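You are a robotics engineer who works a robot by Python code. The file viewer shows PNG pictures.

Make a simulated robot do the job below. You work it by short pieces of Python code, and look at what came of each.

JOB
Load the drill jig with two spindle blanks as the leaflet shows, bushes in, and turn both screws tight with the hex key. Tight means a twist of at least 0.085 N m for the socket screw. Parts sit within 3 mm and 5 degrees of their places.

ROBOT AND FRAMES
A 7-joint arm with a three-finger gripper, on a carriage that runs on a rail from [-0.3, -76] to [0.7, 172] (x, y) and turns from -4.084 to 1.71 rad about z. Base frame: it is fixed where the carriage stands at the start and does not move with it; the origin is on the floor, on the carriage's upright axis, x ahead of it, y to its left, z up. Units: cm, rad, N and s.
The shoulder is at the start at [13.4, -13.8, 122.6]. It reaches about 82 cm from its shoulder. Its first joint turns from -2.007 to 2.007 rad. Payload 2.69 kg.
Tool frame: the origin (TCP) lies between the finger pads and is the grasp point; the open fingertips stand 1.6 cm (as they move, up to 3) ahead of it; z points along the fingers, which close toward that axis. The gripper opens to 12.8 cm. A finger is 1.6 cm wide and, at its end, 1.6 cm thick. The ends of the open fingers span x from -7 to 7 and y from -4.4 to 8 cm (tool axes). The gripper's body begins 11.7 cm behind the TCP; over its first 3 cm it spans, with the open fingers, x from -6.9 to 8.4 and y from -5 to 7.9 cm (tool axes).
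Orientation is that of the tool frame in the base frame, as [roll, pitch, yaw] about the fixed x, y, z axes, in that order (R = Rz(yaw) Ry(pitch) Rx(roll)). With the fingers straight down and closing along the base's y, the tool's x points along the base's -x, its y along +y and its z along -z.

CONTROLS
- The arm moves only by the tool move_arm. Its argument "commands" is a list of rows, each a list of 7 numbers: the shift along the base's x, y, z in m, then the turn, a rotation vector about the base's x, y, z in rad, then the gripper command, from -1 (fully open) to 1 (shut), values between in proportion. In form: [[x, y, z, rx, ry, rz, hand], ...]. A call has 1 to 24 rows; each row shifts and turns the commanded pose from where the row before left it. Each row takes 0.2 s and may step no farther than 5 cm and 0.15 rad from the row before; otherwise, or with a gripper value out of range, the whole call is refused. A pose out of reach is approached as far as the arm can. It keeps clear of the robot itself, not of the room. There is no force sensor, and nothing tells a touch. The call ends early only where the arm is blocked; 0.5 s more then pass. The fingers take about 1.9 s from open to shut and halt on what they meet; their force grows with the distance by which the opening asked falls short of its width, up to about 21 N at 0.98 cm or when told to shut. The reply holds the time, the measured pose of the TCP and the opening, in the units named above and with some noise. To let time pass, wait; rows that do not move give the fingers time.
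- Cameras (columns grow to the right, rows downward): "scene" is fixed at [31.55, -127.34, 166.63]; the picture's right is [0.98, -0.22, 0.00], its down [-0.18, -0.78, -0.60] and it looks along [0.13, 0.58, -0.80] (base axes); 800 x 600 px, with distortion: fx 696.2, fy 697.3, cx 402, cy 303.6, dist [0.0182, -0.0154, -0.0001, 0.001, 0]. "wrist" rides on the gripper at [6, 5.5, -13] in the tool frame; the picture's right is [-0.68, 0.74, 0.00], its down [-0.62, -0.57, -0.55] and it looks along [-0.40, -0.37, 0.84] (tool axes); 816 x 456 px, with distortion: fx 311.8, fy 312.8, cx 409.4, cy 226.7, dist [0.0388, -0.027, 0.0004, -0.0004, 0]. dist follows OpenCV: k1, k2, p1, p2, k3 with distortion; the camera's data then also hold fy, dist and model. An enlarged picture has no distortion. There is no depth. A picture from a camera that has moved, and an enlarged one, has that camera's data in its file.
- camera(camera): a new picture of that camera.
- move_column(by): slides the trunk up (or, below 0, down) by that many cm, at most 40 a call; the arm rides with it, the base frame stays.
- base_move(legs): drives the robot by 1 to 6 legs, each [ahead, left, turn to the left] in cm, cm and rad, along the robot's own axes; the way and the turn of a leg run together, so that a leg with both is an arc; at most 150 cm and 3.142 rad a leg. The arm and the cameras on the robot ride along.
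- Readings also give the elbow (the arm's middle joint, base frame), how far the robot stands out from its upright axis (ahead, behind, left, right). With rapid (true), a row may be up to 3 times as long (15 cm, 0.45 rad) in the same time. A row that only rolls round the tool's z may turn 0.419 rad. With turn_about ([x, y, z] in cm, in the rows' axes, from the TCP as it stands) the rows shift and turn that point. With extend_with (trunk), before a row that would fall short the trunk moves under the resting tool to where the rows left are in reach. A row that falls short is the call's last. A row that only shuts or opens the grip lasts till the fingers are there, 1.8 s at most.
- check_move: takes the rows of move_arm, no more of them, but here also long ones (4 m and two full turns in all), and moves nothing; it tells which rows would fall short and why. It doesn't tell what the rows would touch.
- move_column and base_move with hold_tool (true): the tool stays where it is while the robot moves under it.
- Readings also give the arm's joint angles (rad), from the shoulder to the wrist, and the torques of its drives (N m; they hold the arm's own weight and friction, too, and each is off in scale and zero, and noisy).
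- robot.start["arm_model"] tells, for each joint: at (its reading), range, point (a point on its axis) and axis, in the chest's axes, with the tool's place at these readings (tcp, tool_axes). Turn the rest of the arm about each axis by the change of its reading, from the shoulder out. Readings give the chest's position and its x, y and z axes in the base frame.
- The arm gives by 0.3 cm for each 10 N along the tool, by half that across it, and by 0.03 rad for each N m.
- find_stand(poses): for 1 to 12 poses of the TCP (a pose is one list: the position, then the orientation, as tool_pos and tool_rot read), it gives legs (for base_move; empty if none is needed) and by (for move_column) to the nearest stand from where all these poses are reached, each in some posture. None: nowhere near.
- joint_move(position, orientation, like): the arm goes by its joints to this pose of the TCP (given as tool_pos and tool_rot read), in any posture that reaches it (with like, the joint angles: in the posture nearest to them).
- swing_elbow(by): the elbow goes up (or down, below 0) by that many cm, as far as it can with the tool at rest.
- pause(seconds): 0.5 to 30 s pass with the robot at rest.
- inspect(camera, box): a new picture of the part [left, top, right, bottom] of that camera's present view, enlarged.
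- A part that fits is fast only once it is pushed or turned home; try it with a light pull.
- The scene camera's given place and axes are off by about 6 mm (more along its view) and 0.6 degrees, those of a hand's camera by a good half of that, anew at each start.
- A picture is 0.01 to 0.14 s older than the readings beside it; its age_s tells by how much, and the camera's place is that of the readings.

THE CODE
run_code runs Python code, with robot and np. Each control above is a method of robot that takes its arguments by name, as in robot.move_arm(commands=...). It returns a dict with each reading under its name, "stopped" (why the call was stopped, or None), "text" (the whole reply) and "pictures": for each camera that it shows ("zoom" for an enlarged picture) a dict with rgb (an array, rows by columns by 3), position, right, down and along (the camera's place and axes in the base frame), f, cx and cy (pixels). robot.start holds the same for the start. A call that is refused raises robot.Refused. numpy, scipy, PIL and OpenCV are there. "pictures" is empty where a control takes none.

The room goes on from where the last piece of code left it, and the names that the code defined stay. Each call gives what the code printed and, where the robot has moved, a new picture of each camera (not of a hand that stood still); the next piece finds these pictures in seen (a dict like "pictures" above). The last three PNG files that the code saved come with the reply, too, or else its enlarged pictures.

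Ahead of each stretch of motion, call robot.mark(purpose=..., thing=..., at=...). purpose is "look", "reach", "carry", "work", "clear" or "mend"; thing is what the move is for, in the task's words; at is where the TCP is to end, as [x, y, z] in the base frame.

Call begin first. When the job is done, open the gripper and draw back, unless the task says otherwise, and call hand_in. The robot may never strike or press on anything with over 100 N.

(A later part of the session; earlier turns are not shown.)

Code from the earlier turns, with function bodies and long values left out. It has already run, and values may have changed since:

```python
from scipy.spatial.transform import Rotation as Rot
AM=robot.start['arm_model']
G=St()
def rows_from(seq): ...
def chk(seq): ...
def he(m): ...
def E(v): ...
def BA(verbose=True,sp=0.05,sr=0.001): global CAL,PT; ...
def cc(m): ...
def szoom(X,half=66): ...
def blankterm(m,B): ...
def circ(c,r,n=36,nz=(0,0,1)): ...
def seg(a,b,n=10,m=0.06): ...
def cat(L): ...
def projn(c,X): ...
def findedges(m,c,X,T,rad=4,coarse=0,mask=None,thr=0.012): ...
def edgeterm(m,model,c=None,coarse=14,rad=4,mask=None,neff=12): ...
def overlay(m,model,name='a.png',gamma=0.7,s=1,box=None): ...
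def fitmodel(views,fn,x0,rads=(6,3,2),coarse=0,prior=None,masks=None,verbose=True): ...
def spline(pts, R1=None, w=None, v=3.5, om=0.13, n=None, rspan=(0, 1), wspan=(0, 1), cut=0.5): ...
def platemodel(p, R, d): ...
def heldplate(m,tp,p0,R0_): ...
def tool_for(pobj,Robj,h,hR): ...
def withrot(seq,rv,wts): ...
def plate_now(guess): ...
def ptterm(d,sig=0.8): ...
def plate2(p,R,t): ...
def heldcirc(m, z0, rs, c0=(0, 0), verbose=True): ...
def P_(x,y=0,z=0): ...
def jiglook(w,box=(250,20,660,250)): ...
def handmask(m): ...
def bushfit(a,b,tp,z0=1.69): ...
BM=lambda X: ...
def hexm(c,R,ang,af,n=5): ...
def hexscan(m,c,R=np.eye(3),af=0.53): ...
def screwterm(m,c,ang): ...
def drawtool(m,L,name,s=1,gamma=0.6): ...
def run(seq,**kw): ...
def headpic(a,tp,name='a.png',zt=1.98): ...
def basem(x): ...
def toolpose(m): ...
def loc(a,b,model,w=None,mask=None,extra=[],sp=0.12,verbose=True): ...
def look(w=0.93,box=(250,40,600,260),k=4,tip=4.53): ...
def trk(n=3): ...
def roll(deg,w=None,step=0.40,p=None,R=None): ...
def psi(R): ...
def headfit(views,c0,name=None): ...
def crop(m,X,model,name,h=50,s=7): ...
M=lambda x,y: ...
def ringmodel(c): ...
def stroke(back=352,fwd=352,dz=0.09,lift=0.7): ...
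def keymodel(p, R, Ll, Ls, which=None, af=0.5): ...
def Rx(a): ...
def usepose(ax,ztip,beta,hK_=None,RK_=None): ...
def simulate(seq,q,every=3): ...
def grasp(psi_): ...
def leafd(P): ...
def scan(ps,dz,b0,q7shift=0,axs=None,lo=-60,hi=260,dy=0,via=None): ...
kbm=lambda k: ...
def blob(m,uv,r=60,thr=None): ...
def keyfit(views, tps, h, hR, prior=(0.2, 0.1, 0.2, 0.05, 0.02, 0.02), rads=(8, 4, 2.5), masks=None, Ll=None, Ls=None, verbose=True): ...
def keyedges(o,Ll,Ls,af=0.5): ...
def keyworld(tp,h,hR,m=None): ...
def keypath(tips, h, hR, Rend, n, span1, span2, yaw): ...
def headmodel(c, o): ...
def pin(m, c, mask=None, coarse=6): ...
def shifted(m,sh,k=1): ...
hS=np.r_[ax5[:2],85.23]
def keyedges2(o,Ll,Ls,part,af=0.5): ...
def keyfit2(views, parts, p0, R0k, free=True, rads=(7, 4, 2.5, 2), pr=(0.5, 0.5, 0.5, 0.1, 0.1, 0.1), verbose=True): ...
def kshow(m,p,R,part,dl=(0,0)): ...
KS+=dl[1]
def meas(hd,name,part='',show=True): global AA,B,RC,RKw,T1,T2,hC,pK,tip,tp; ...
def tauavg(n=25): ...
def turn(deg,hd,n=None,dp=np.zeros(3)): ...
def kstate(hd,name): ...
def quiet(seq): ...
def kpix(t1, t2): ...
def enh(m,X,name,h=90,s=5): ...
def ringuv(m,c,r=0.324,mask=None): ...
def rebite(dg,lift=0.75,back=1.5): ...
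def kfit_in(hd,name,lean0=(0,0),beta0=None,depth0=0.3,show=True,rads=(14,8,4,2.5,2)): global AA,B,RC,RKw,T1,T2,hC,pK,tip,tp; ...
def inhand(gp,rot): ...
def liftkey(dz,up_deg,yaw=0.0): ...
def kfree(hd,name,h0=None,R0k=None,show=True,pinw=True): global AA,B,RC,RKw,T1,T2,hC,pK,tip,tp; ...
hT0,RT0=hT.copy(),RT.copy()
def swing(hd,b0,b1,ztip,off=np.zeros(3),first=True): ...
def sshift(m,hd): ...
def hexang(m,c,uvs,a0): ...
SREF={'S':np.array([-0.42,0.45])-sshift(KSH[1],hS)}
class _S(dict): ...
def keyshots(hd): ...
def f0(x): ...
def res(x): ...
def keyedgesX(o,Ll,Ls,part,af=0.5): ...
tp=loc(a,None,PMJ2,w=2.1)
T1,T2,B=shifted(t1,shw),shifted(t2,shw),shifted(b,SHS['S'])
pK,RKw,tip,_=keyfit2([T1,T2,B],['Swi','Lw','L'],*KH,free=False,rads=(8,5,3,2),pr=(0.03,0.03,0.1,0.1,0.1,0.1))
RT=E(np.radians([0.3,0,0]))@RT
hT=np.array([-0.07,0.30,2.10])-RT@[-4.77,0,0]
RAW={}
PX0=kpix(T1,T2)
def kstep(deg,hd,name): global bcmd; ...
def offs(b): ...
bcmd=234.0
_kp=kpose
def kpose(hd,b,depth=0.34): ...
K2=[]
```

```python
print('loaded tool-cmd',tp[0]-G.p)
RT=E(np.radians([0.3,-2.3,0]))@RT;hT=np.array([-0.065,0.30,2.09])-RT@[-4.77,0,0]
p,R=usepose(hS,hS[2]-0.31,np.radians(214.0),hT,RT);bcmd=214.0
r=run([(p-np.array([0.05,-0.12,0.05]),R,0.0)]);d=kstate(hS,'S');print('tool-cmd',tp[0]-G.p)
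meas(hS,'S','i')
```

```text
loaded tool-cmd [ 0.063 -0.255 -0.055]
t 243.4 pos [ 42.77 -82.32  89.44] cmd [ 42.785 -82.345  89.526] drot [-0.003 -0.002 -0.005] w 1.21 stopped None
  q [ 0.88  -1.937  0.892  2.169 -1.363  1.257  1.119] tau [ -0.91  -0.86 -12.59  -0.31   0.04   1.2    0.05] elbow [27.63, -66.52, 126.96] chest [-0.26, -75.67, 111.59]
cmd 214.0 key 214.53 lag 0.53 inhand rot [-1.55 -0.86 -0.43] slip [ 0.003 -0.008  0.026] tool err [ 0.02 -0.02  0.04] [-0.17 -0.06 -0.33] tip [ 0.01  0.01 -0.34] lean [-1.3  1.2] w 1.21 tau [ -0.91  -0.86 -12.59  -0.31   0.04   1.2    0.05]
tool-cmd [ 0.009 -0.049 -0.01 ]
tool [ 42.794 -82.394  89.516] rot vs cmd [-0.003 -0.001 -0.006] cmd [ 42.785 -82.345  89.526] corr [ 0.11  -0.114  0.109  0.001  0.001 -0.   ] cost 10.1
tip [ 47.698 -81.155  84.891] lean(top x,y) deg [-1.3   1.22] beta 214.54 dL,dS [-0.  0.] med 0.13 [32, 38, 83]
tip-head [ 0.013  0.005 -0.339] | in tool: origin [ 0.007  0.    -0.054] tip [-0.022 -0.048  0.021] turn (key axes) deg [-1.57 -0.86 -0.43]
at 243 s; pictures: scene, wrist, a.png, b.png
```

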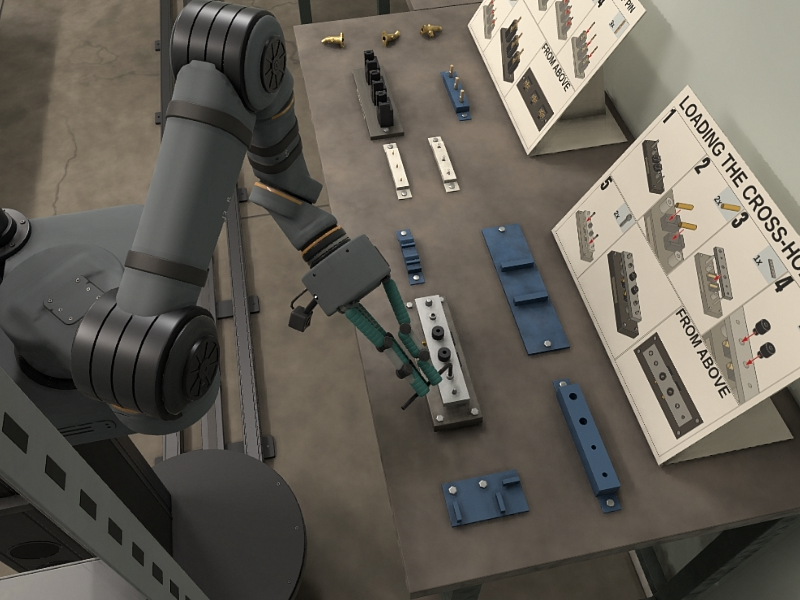

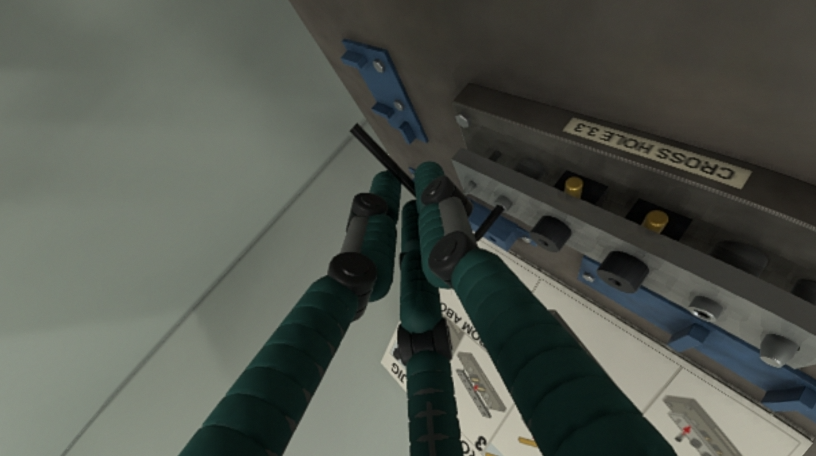

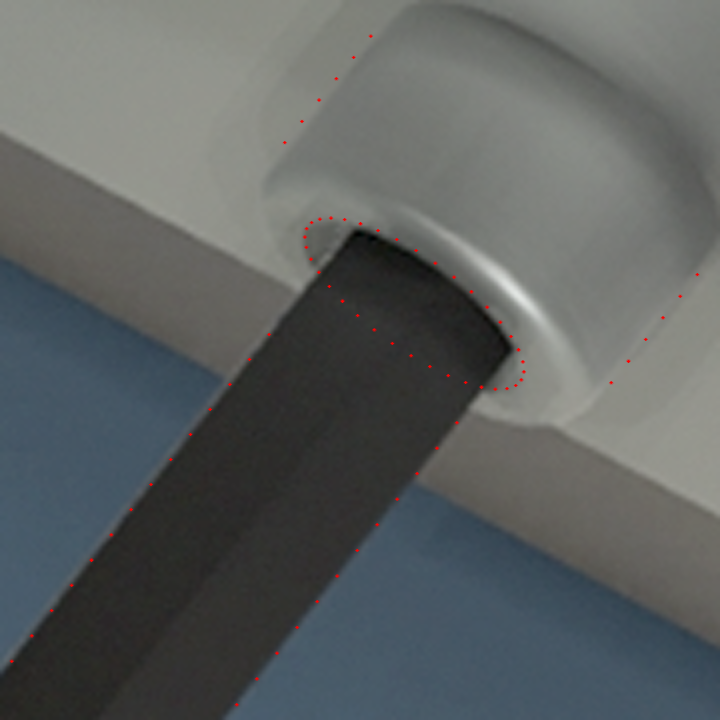

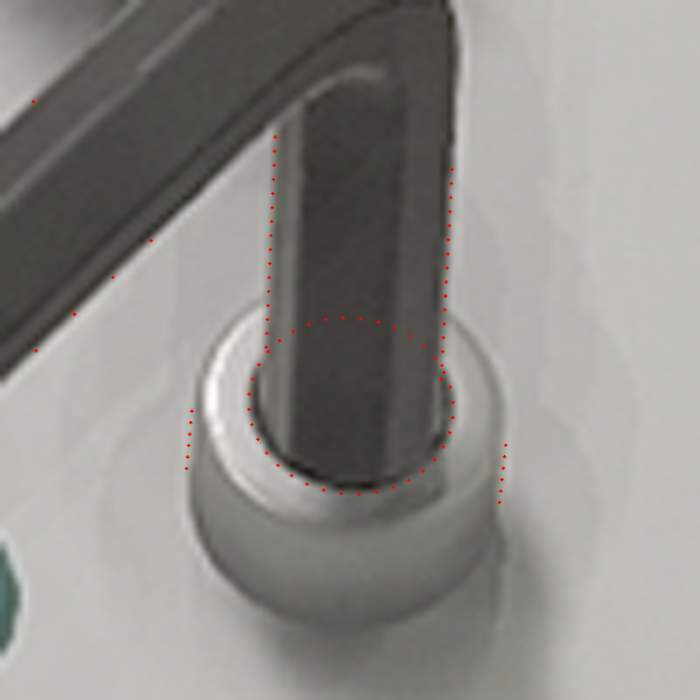

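```python
def extract(hd,lift=(0.12,0.3,0.5),up=(0.5,1.0,1.0),shift=np.zeros(3)):
    out=[]
    for dz,u in zip(lift,up):
        p,R=liftkey(dz,u);out.append((p+shift,R,0.0))
    return out
be=np.radians(214.5+90)
sq=extract(hS,shift=0.07*np.array([np.cos(be),np.sin(be),0]))
robot.mark(purpose='clear',thing='hex key out of the socket screw',at=[float(v) for v in sq[-1][0]])
r=run(sq)
RT=E(np.radians([0.0,-0.9,0]))@RT;hT=np.array([-0.065,0.30,2.11])-RT@[-4.77,0,0]
kfree(hS,'S')
```

```text
t 244.1 pos [ 42.85 -82.35  90.05] cmd [ 42.759 -82.449  90.027] drot [-0.002  0.007 -0.001] w 1.21 stopped None
  q [ 0.89  -1.946  0.869  2.187 -1.372  1.253  1.127] tau [ -0.72  -0.56 -12.02   0.23   0.32   1.6    0.  ] elbow [27.68, -66.75, 127.31] chest [-0.27, -75.69, 111.59]
tool [ 42.836 -82.477  89.971] rot vs cmd [-0.003  0.003 -0.003] cmd [ 42.759 -82.449  90.027] corr [ 0.139 -0.163 -0.047 -0.001  0.001  0.   ] cost 10.9
  head shift px [-0.15 -2.75] n 31 med 0.22
tip [ 47.747 -81.152  85.39 ] lean(top x,y) deg [-0.92 -0.39] beta 214.13 dL,dS [-0. -0.] med 0.15 [47, 38, 98]
tip-head [0.062 0.008 0.16 ] grip point in tool [-0.058  0.297  2.109] turn from first grip (tool axes) deg [ 0.13 -2.59  0.03]
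at 244 s; pictures: scene, wrist, a.png, b.png, c.png
```

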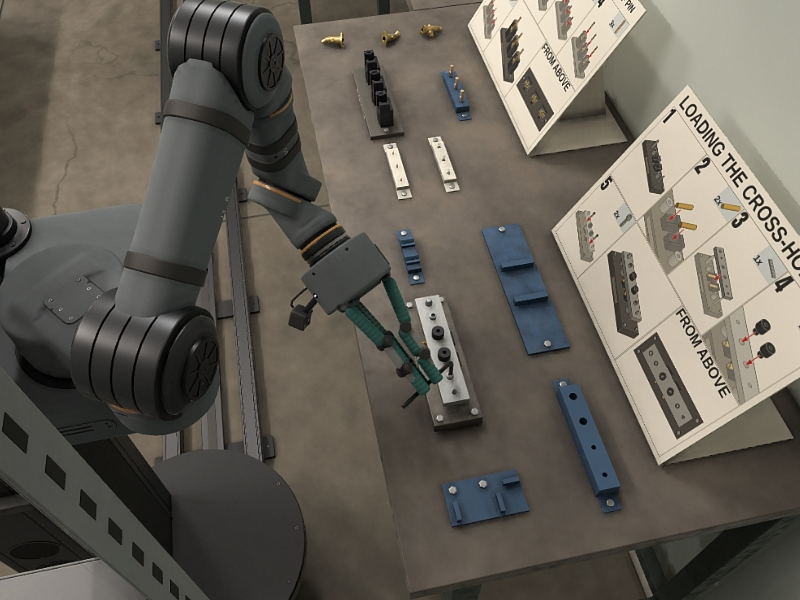

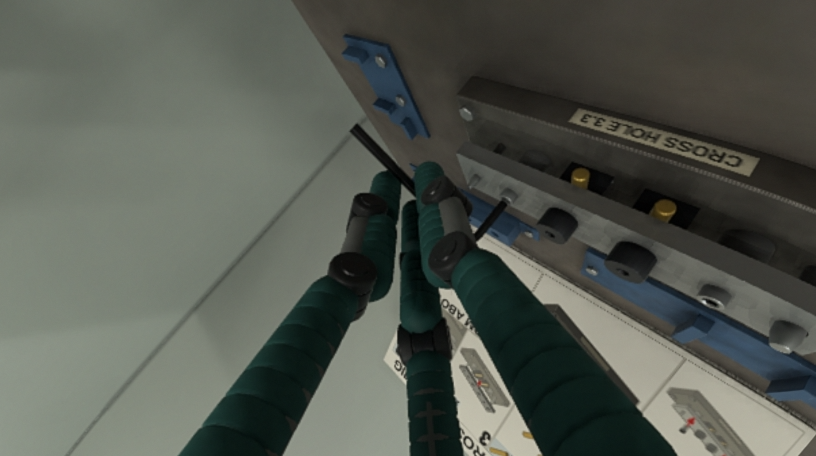

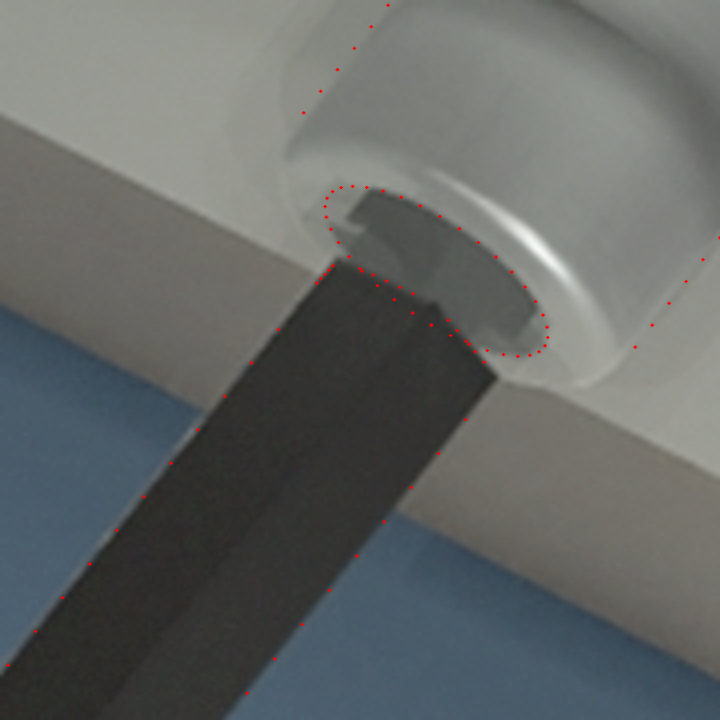

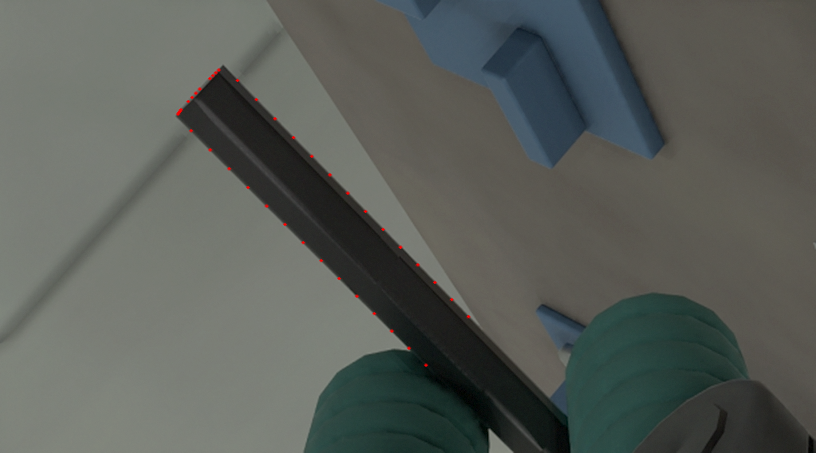

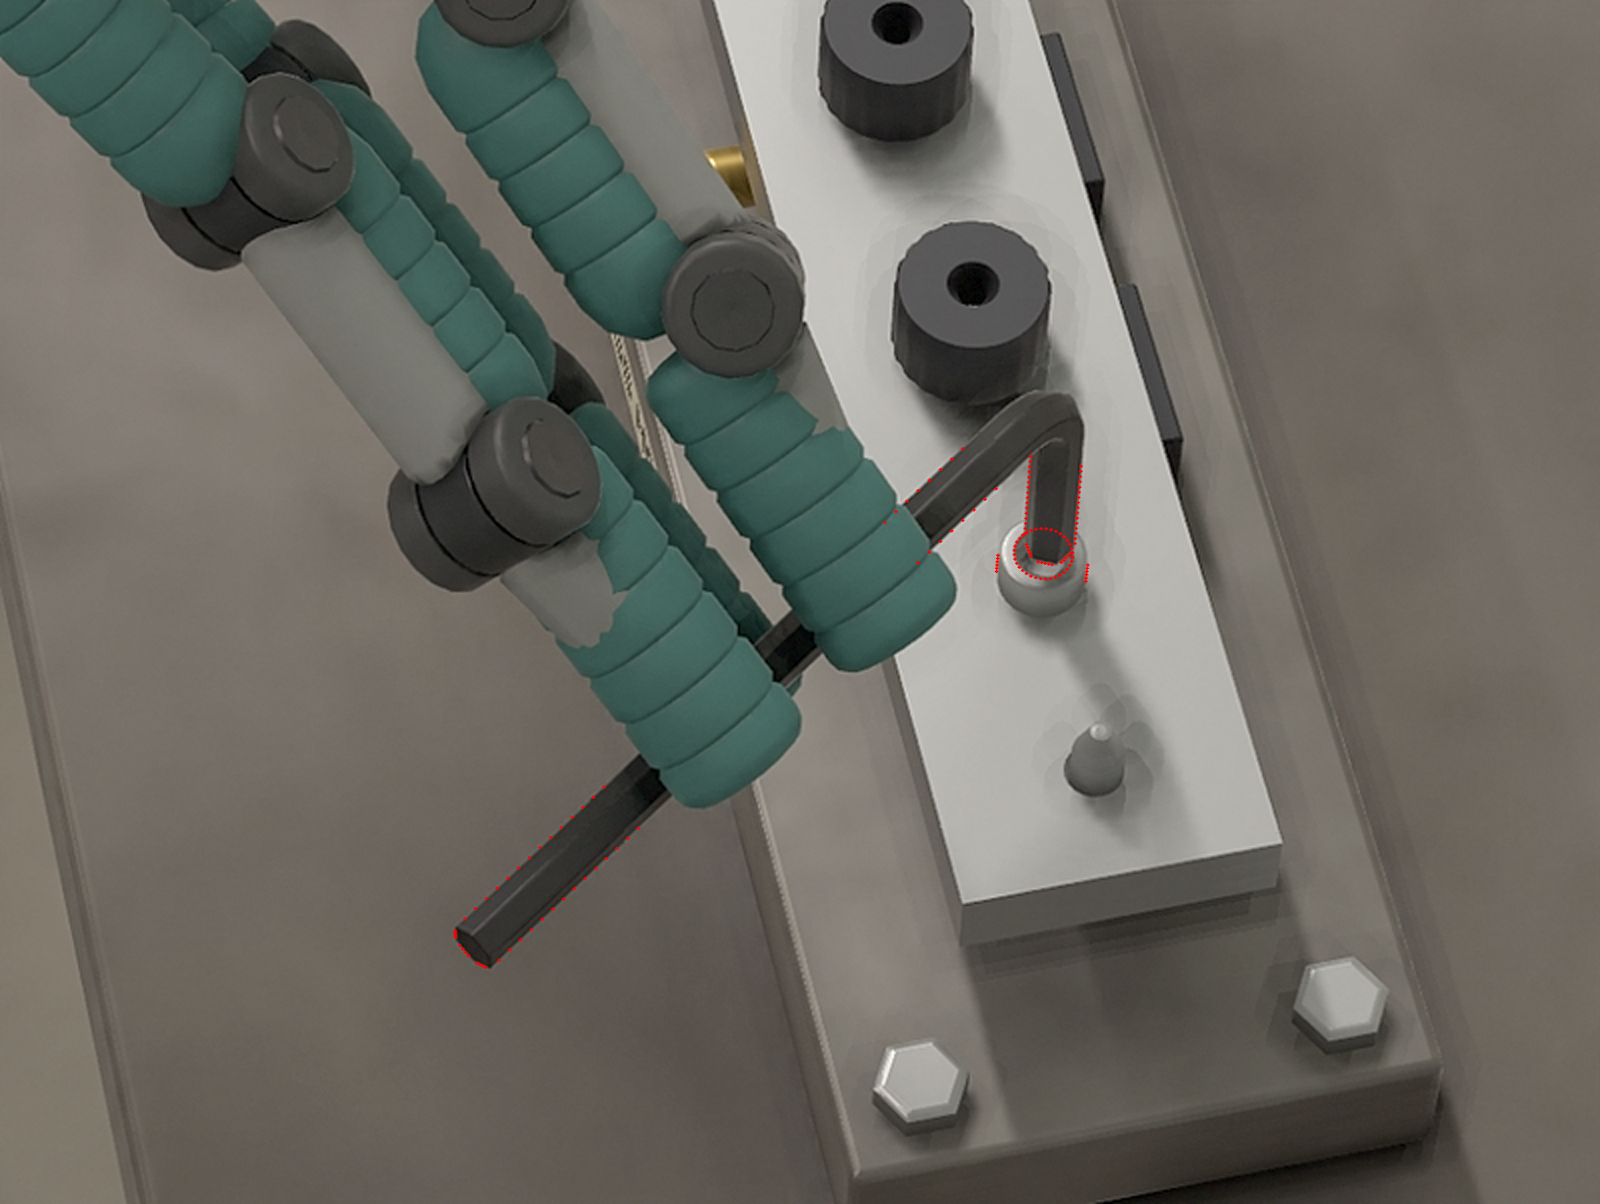

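```python
hT,RT=tp[1].T@(pK-tp[0]),tp[1].T@RKw
hN=np.array([47.738,-71.19,85.214]);bN=szoom(hN);sN=pin(bN,hN,coarse=2);SREF['N']=sN-sshift(bN,hN);print(sN,SREF)
crop(shifted(bN,sN),hN,headmodel(hN,cc(bN)['position']),'a.png',h=40,s=9)
def tippath(tips,b1,n,off1,span=(0.1,0.9)):
    R1=usepose(np.zeros(3),0,np.radians(b1),hT,RT)[1];ht=hT+RT@[0,KS,0];sv=G.p.copy();G.p=G.p+G.R@ht
    try: sq=spline([np.array(t)-off1 for t in tips],R1,0.0,n=n,rspan=span)
    finally: G.p=sv
    return [(p-R@ht,R,0.0) for p,R,w in sq]
sq=tippath([hS+[0,0.2,2.2],hN+[0,-0.2,2.2],hN+[0,0,0.6]],234.5,10,np.array([0.05,-0.07,0.04]))
ht=hT+RT@[0,KS,0];print([(p+R@ht).round(1).tolist() for p,R,w in sq]);chk(sq)
full=sq+[(*usepose(hN,84.9,np.radians(b),hT,RT),0.0) for b in (234,215,195,175,155,140,130,122,116,110)]
print(robot.check_move(commands=rows_from(full))['text'])
```

```text
head shift px [-0.27 -1.89] n 47 med 0.23
[-0.268 -1.886] {'S': array([-0.217,  1.745]), 'N': array([-0.09 , -0.137])}
[[47.7, -81.0, 86.3], [47.6, -80.4, 87.2], [47.6, -79.2, 87.4], [47.7, -77.8, 87.4], [47.7, -76.2, 87.4], [47.7, -74.6, 87.4], [47.7, -73.2, 87.4], [47.7, -72.0, 87.3], [47.7, -71.3, 86.6], [47.7, -71.1, 85.8]]
every row is in reach
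would fall short: row 20 (row 20: joint 6 at its end (1 is at the shoulder); short by 0.3 cm and 0.052 rad; no clear posture reaches the last pose from here; it does with the tool turned by [0.14, -0.14, -0.157] rad about the base axes; with extend_with the robot looks for a place from which the rows are in reach)
at 244 s; pictures: scene, wrist, a.png
```

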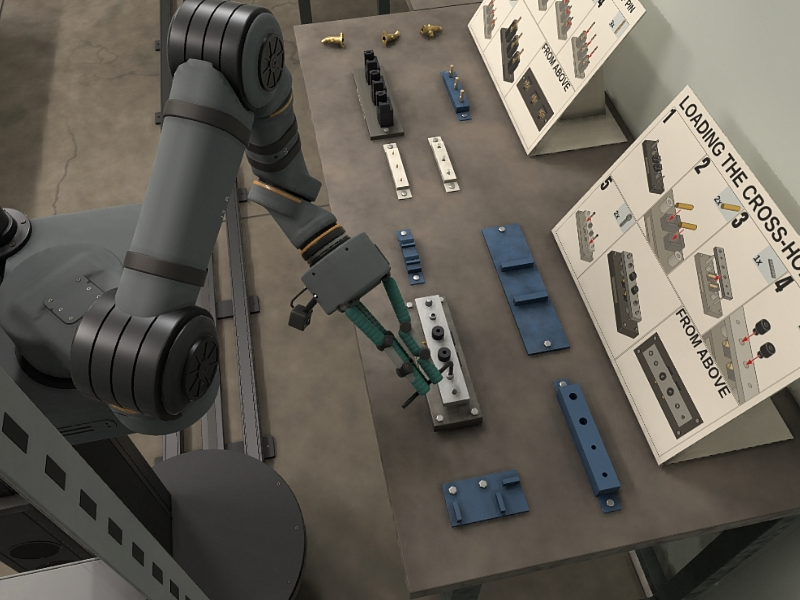

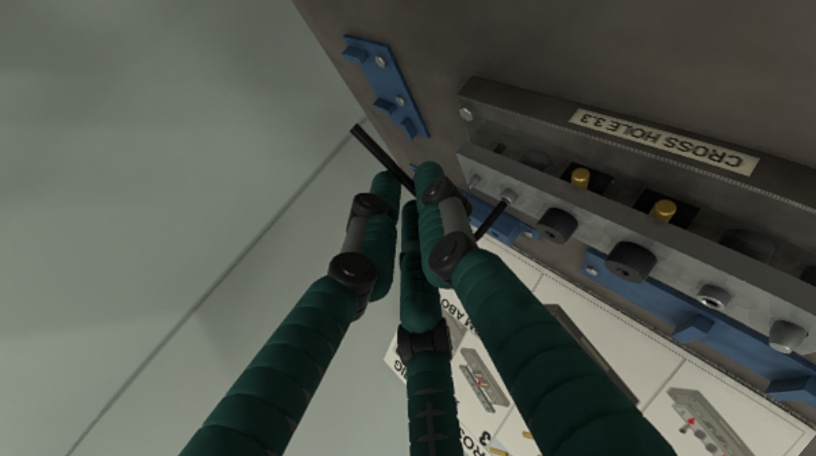

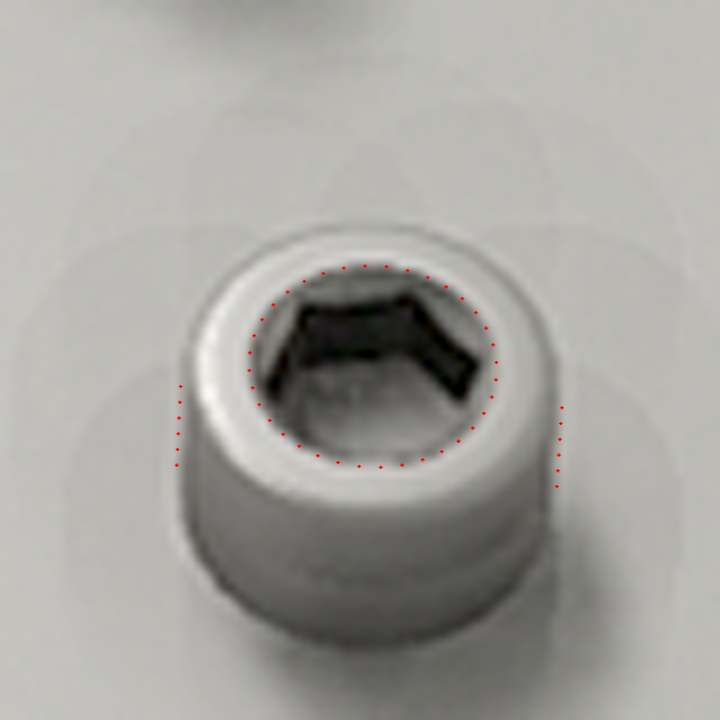

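```python
robot.mark(purpose='carry',thing='hex key into the second socket screw',at=[float(v) for v in usepose(hN,84.9,np.radians(234.5),hT,RT)[0]])
r=run(sq)
kfree(hN,'N')
```

```text
t 246.6 pos [ 43.7  -73.92  90.34] cmd [ 43.603 -74.016  90.442] drot [ 0.001 -0.002 -0.001] w 1.21 stopped None
  q [ 0.787 -2.072  0.864  2.222 -1.492  1.227  1.145] tau [ -0.11  -1.08 -11.65   0.33   0.2    1.51   0.05] elbow [23.57, -63.86, 128.06] chest [-0.36, -75.72, 112.08]
tool [ 43.71  -74.088  90.516] rot vs cmd [ 0.002 -0.002 -0.   ] cmd [ 43.603 -74.016  90.442] corr [ 0.212 -0.089  0.142  0.001  0.    -0.001] cost 10.7
  head shift px [0.57 0.81] n 40 med 0.24
tip [ 47.849 -71.216  85.82 ] lean(top x,y) deg [ 0.14 -0.15] beta 234.23 dL,dS [0. 0.] med 0.12 [47, 34, 74]
tip-head [ 0.111 -0.026  0.606] grip point in tool [-0.066  0.3    2.166] turn from first grip (tool axes) deg [-0.11 -2.32  0.05]
at 247 s; pictures: scene, wrist, a.png, b.png, c.png
```

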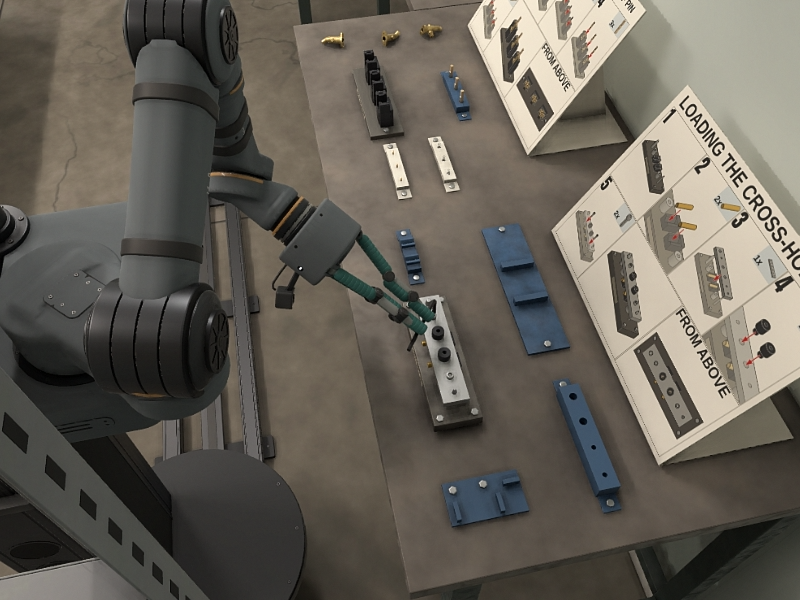

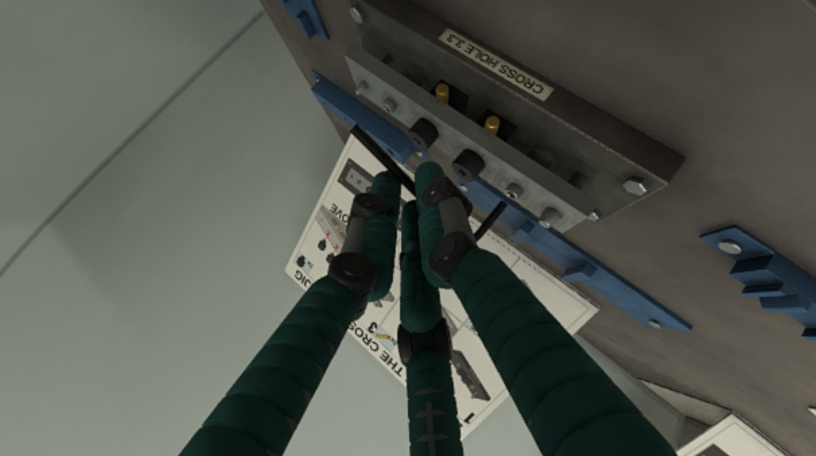

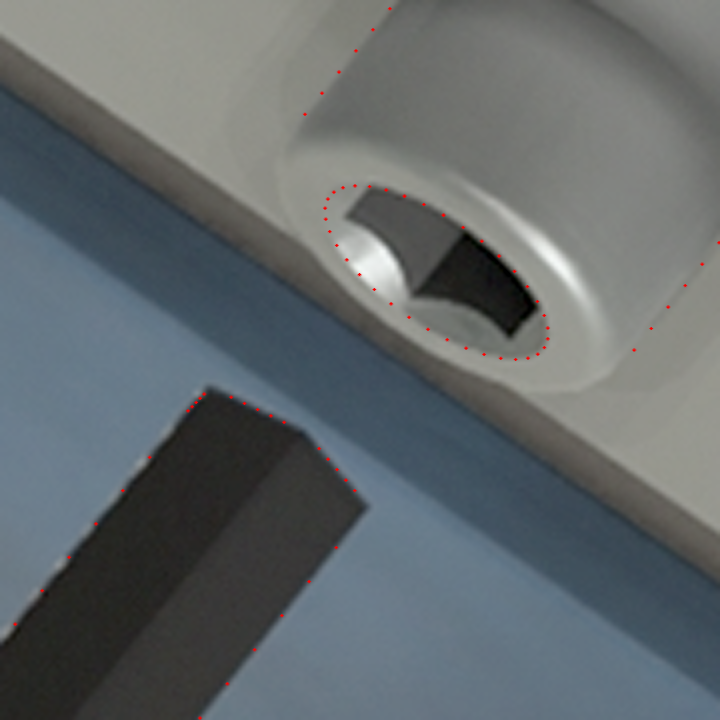

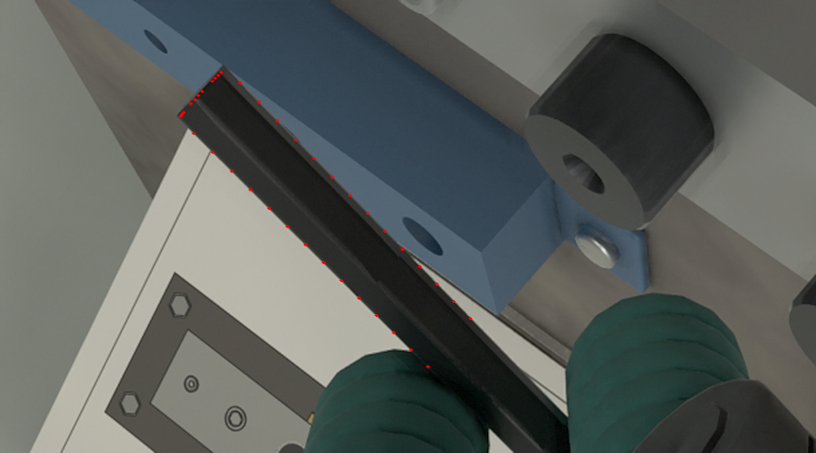

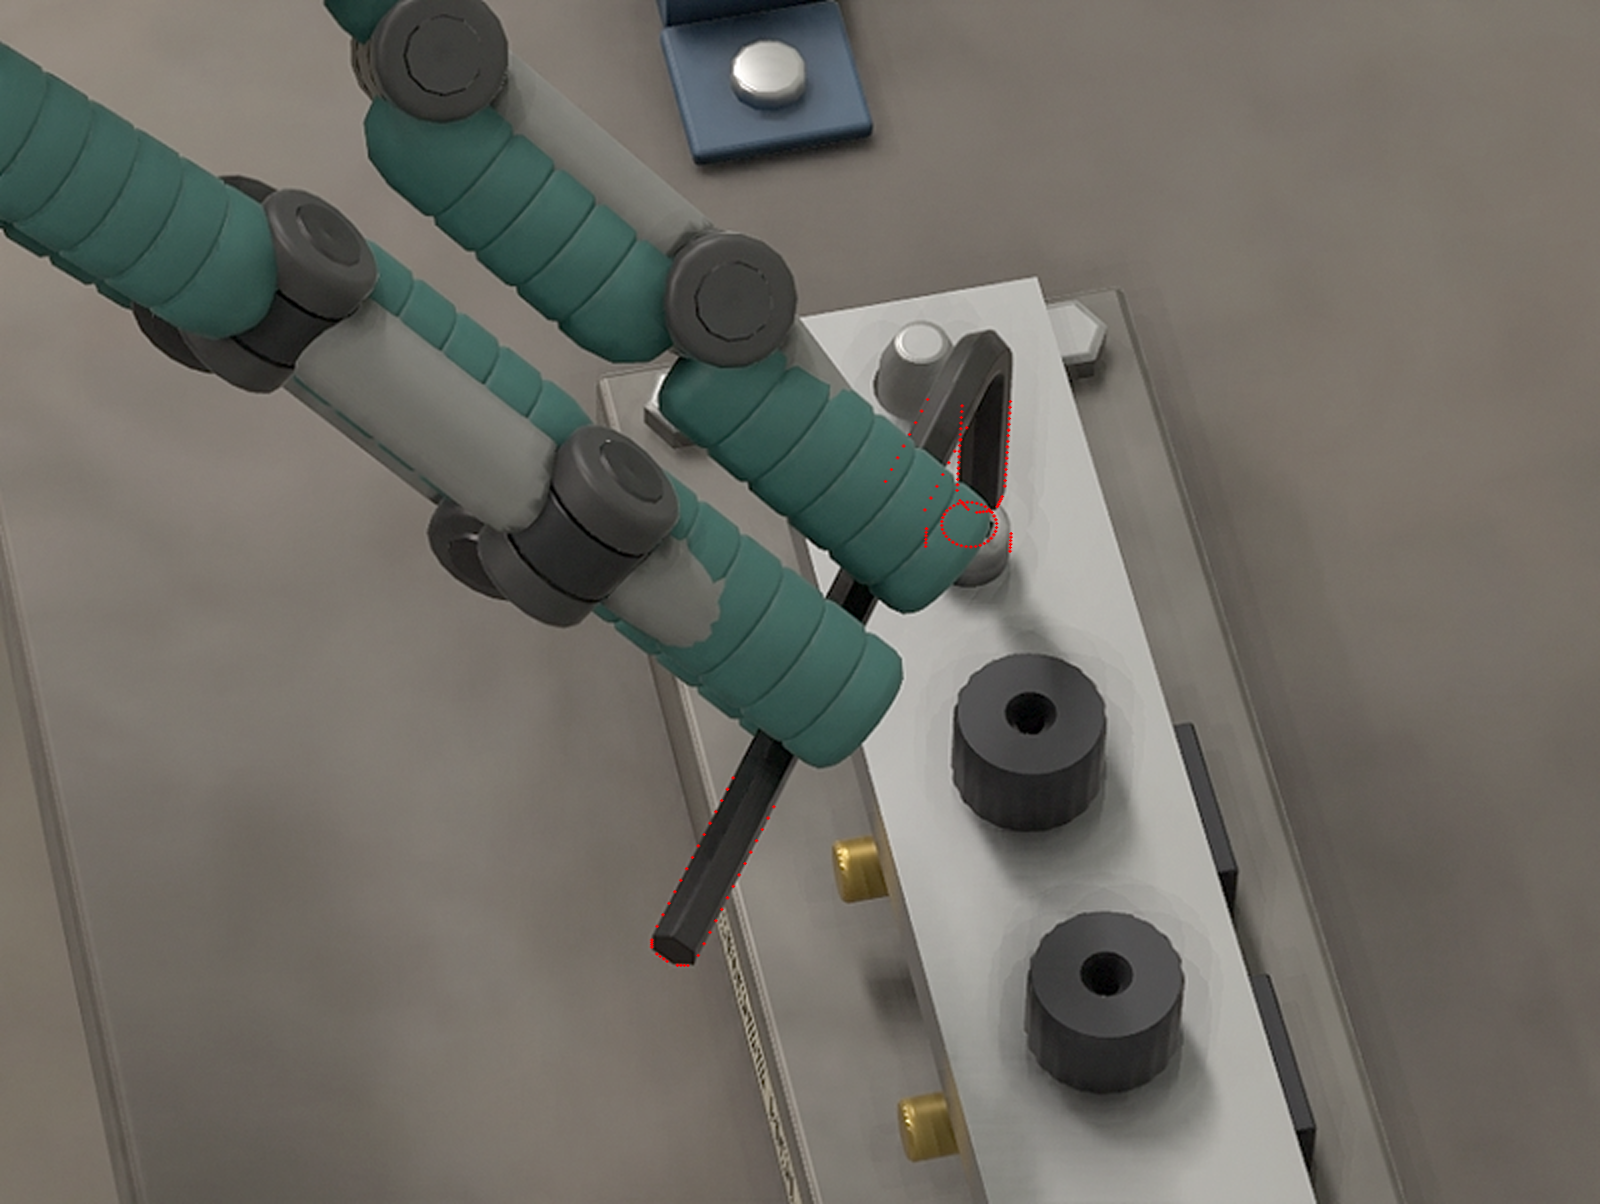

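```python
r=run([(G.p+[-0.09,0.015,-0.25],G.R,0.0),(G.p+[-0.09,0.015,-0.46],G.R,0.0)])
kfree(hN,'N')
crop(B,hN+[0,0,0.3],cat([headmodel(hN,B['position']),kshow(B,pK,RKw,'LS')]),'b.png',h=45,s=8)
bS=szoom(hS);crop(shifted(bS,SREF['S']+sshift(bS,hS)),hS,cat([hexm(hS-[0,0,0.04],np.eye(3),np.radians(36),0.518,n=2)]),'c.png',h=30,s=12)
```

```text
t 247.3 pos [ 43.71 -73.89  89.83] cmd [ 43.513 -74.001  89.982] drot [ 0.001 -0.001 -0.001] w 1.21 stopped None
  q [ 0.789 -2.075  0.885  2.215 -1.494  1.222  1.162] tau [ -0.09  -0.65 -12.27   0.06   0.26   1.49   0.02] elbow [23.72, -63.53, 127.52] chest [-0.34, -75.71, 112.08]
tool [ 43.628 -74.07   89.976] rot vs cmd [ 0.001 -0.002 -0.001] cmd [ 43.513 -74.001  89.982] corr [ 0.174 -0.117  0.19   0.     0.001 -0.001] cost 9.7
  head shift px [0.67 0.81] n 26 med 0.27
tip [ 47.744 -71.204  85.281] lean(top x,y) deg [ 0.14 -0.1 ] beta 234.29 dL,dS [0. 0.] med 0.17 [47, 36, 75]
tip-head [ 0.006 -0.014  0.067] grip point in tool [-0.051  0.304  2.154] turn from first grip (tool axes) deg [-0.08 -2.39 -0.  ]
at 247 s; pictures: scene, wrist, a.png, b.png, c.png
```

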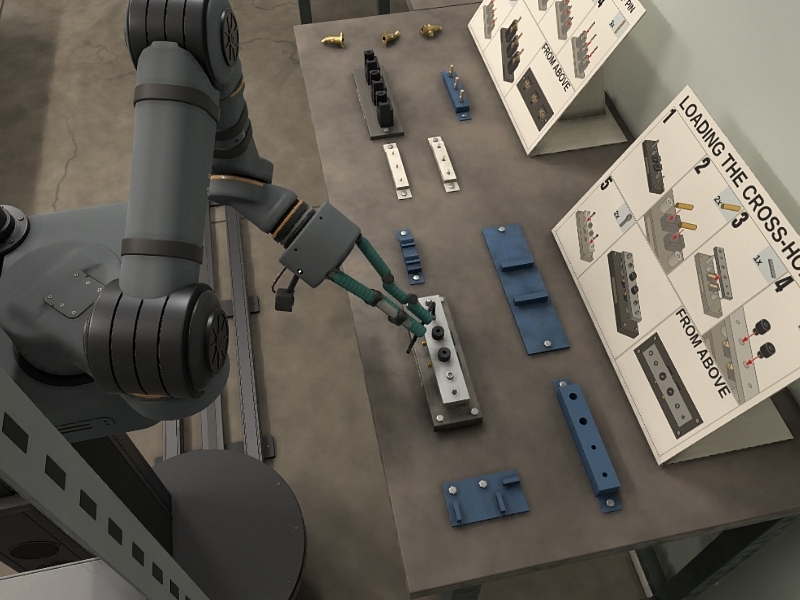

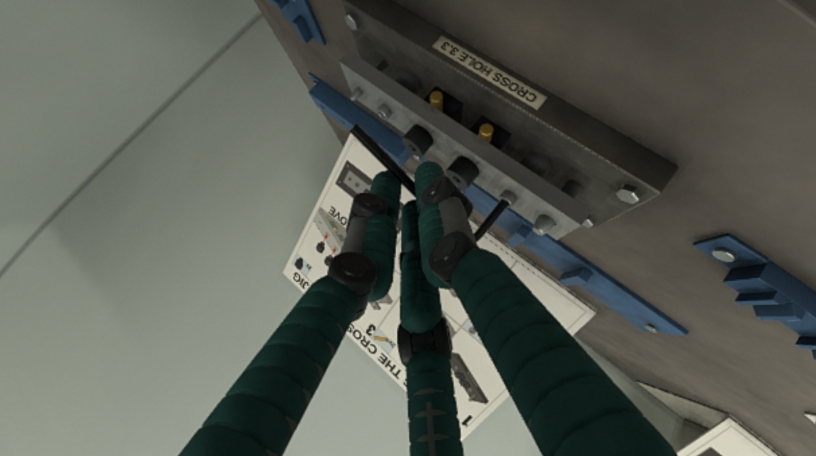

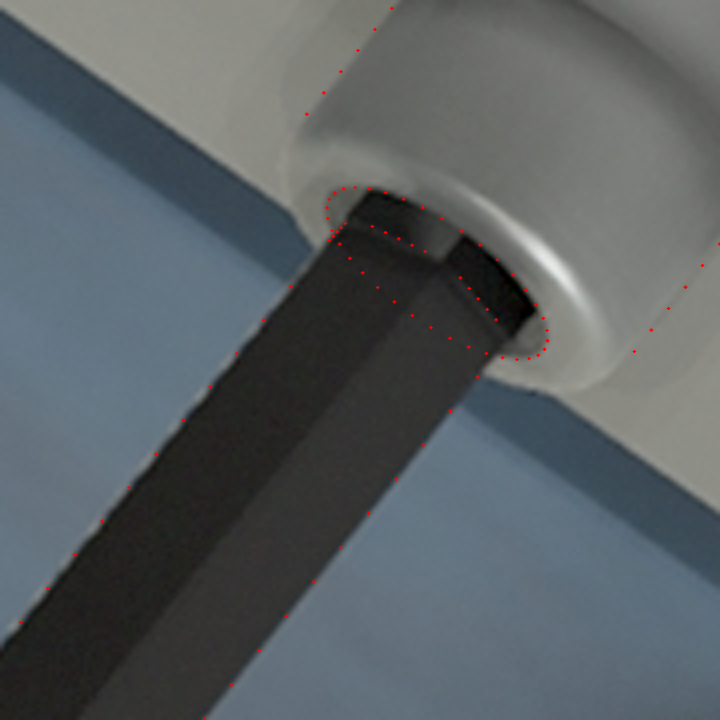

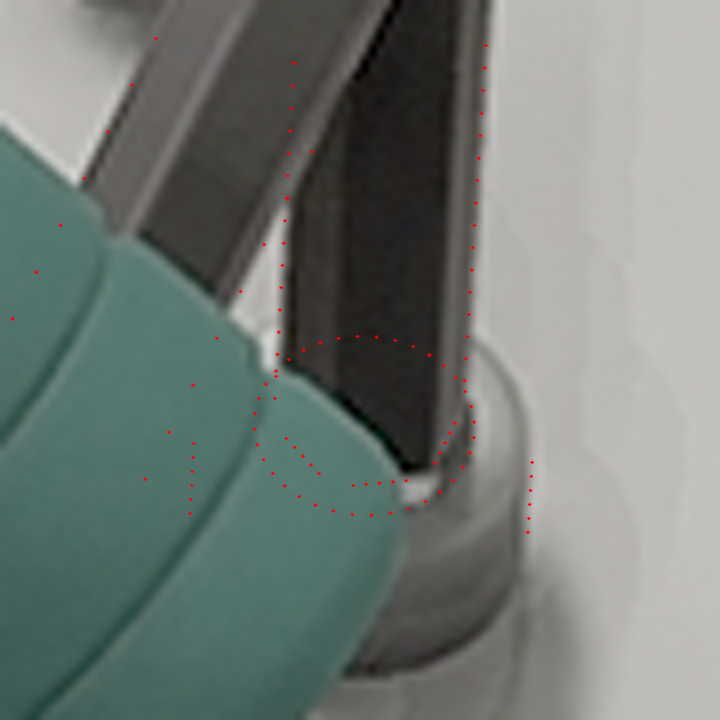

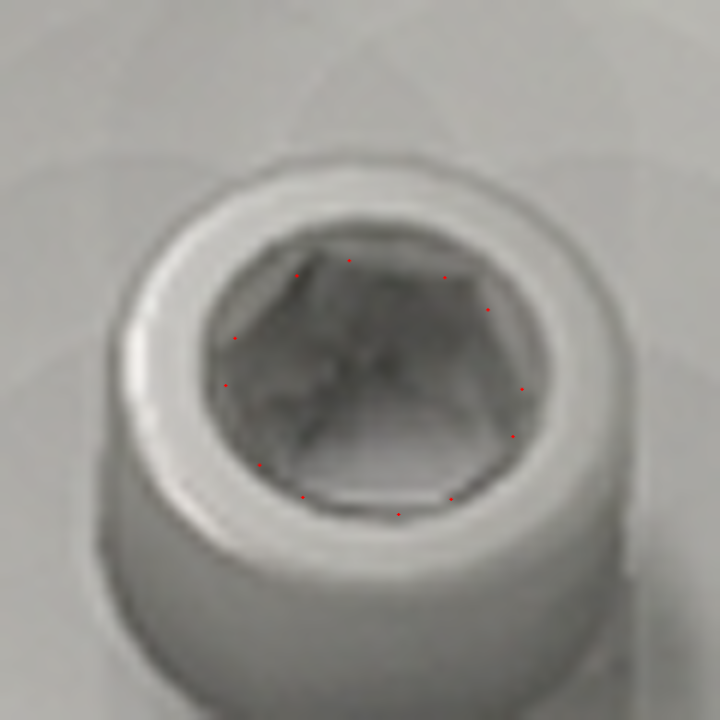

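```python
p=G.p+[0,0.012,0]
r=run([(p-[0,0,0.14],G.R,0.0),(p-[0,0,0.27],G.R,0.0),(p-[0,0,0.385],G.R,0.0)])
meas(hN,'N','i');print(tp[0]-G.p)
```

```text
t 248.2 pos [ 43.53 -74.06  89.5 ] cmd [ 43.513 -73.989  89.597] drot [ 0.001 -0.001 -0.001] w 1.21 stopped None
  q [ 0.789 -2.077  0.901  2.208 -1.497  1.218  1.173] tau [  0.17  -1.18 -12.77   0.16   0.19   1.58   0.07] elbow [23.84, -62.89, 127.29] chest [-0.34, -75.7, 112.08]
tool [ 43.641 -74.047  89.549] rot vs cmd [-0.    -0.003 -0.002] cmd [ 43.513 -73.989  89.597] corr [ 0.092 -0.136  0.065  0.002  0.001 -0.002] cost 11.3
tip [ 47.756 -71.183  84.865] lean(top x,y) deg [ 0.   -0.09] beta 234.29 dL,dS [ 0. -0.] med 0.14 [32, 38, 75]
tip-head [ 0.018  0.007 -0.349] | in tool: origin [0.009 0.005 0.044] tip [0.01  0.01  0.035] turn (key axes) deg [0.19 0.11 0.01]
[ 0.128 -0.058 -0.048]
at 248 s; pictures: scene, wrist, a.png, b.png
```

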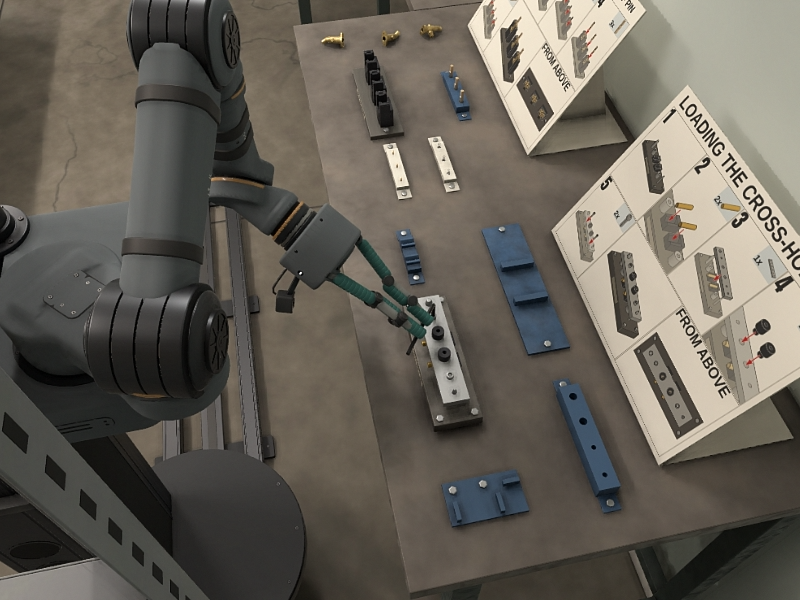

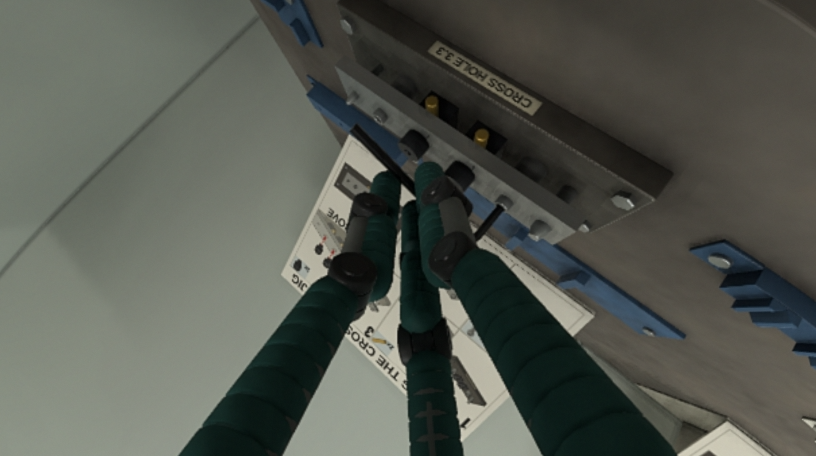

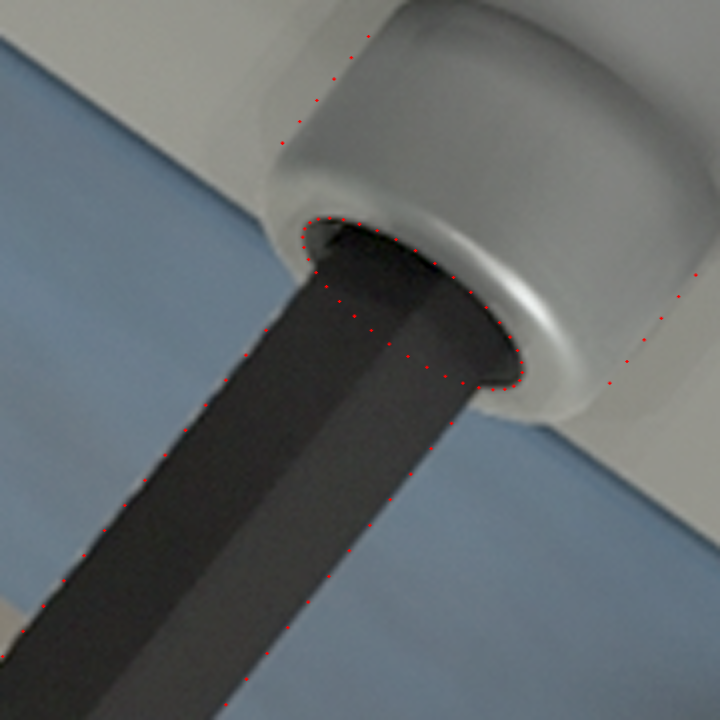

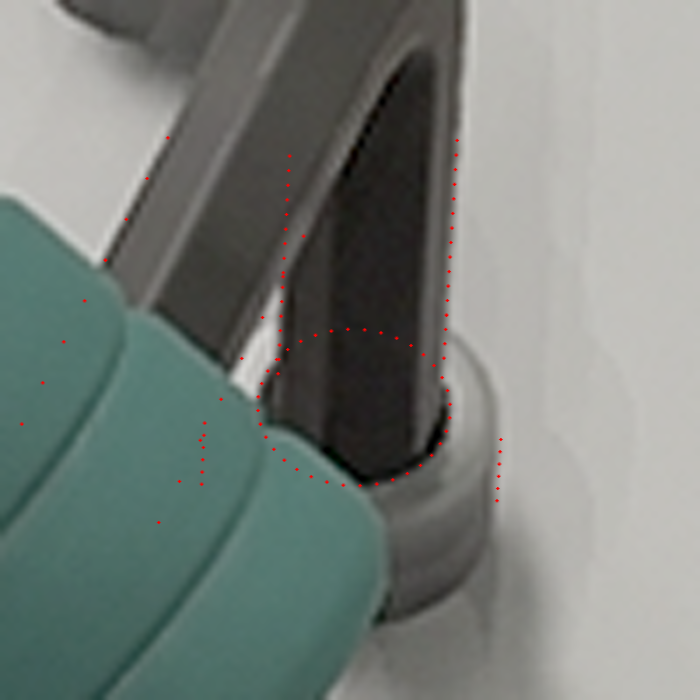

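```python
hT,RT=tp[1].T@(pK-tp[0]),tp[1].T@RKw;TC=np.r_[hN[:2]+[0.008,0.004],tip[2]];bcmd=234.3
RAW={}
for part,m in (('Swi',T1),('Lw',T2)):
    c=dict(m);Rc=CAL['hR'];c.update(position=CAL['hp'],right=Rc[:,0],down=Rc[:,1],along=Rc[:,2]);RAW[part]=c
PX0=kpix(T1,T2);K3=[kstate(hN,'N')]
def kstep(deg,hd,name):
    global bcmd
    r=quiet(turn(deg,hd));bcmd-=deg;d=kstate(hd,name);d['px']=kpix(T1,T2)-PX0;print('     px',d['px'].round(1),'q',d['q'].round(2));d['stop']=r['stopped'];return d
robot.mark(purpose='work',thing='second socket screw, with the hex key',at=[float(v) for v in turn(112,hN)[-1][0]])
for dg in (20,20,20,15):
    d=kstep(dg,hN,'N');K3.append(d)
    if d['stop'] or d['be']-bcmd>2.5 or np.abs(d['gp']).max()>0.15 or d['tip'][2]>-0.22: break
meas(hN,'N','i')
```

```text
cmd 234.3 key 234.28 lag -0.02 inhand rot [ 0.04  0.01 -0.01] slip [-0.    -0.001  0.001] tool err [-0.03 -0.03  0.14] [-0.   -0.16 -0.1 ] tip [ 0.02  0.01 -0.35] lean [ 0.  -0.1] w 1.21 tau [  0.17  -1.18 -12.77   0.16   0.19   1.58   0.07]
cmd 214.3 key 214.68 lag 0.38 inhand rot [-0.61 -0.3  -0.48] slip [-0.004 -0.022  0.053] tool err [ 0.02 -0.03  0.08] [ 0.11 -0.02 -0.02] tip [-0.   0.  -0.3] lean [-0.6 -0. ] w 1.21 tau [ -0.79  -0.83 -13.44  -0.35   0.25   1.18  -0.07]
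     px [ 1.1  1.4 -2.7 -1.1] q [ 0.59 -1.82  0.96  1.94 -1.2   1.4   0.94]
cmd 194.3 key 194.26 lag -0.04 inhand rot [-0.59  0.19 -0.13] slip [-0.044 -0.019  0.066] tool err [ 0.02 -0.07  0.03] [0.27 0.26 0.07] tip [-0.    0.   -0.31] lean [0.1 0.1] w 1.21 tau [ -0.79  -1.52 -15.01  -1.08   0.23   1.34  -0.06]
     px [ 1.3  2.3 -2.2 -0.3] q [ 0.42 -1.52  1.02  1.69 -1.06  1.63  0.79]
cmd 174.3 key 174.53 lag 0.23 inhand rot [ 2.01 -0.1   0.08] slip [-0.011 -0.022  0.11 ] tool err [ 0.02 -0.09 -0.  ] [0.02 0.4  0.04] tip [-0.05  0.14 -0.33] lean [ 0.3 -2.2] w 1.21 tau [ -0.88  -1.43 -15.97  -1.45  -0.03   0.83   0.03]
     px [ 0.8  1.  -1.4 -0.1] q [ 0.25 -1.18  1.11  1.45 -1.02  1.88  0.67]
cmd 159.3 key 159.23 lag -0.07 inhand rot [ 0.02  0.21 -0.04] slip [-0.059 -0.028  0.091] tool err [ 0.03 -0.08 -0.  ] [0.07 0.18 0.05] tip [-0.    0.02 -0.3 ] lean [ 0.1 -0.3] w 1.21 tau [ -0.43  -1.5  -16.6   -1.83   0.29   1.22   0.02]
     px [ 1.   1.4 -1.  -0.2] q [ 0.14 -0.92  1.18  1.28 -1.01  2.05  0.61]
tool [ 43.899 -67.846  89.645] rot vs cmd [0.001 0.003 0.001] cmd [ 43.943 -67.823  89.576] corr [ 0.038 -0.014  0.172  0.     0.001 -0.001] cost 13.4
tip [ 47.736 -71.174  84.912] lean(top x,y) deg [ 0.1  -0.23] beta 159.23 dL,dS [ 0. -0.] med 0.14 [32, 33, 88]
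tip-head [-0.002  0.016 -0.302] | in tool: origin [-0.06  -0.039  0.103] tip [-0.062 -0.039  0.104] turn (key axes) deg [-0.01  0.21 -0.03]
at 253 s; pictures: scene, wrist, a.png, b.png
```

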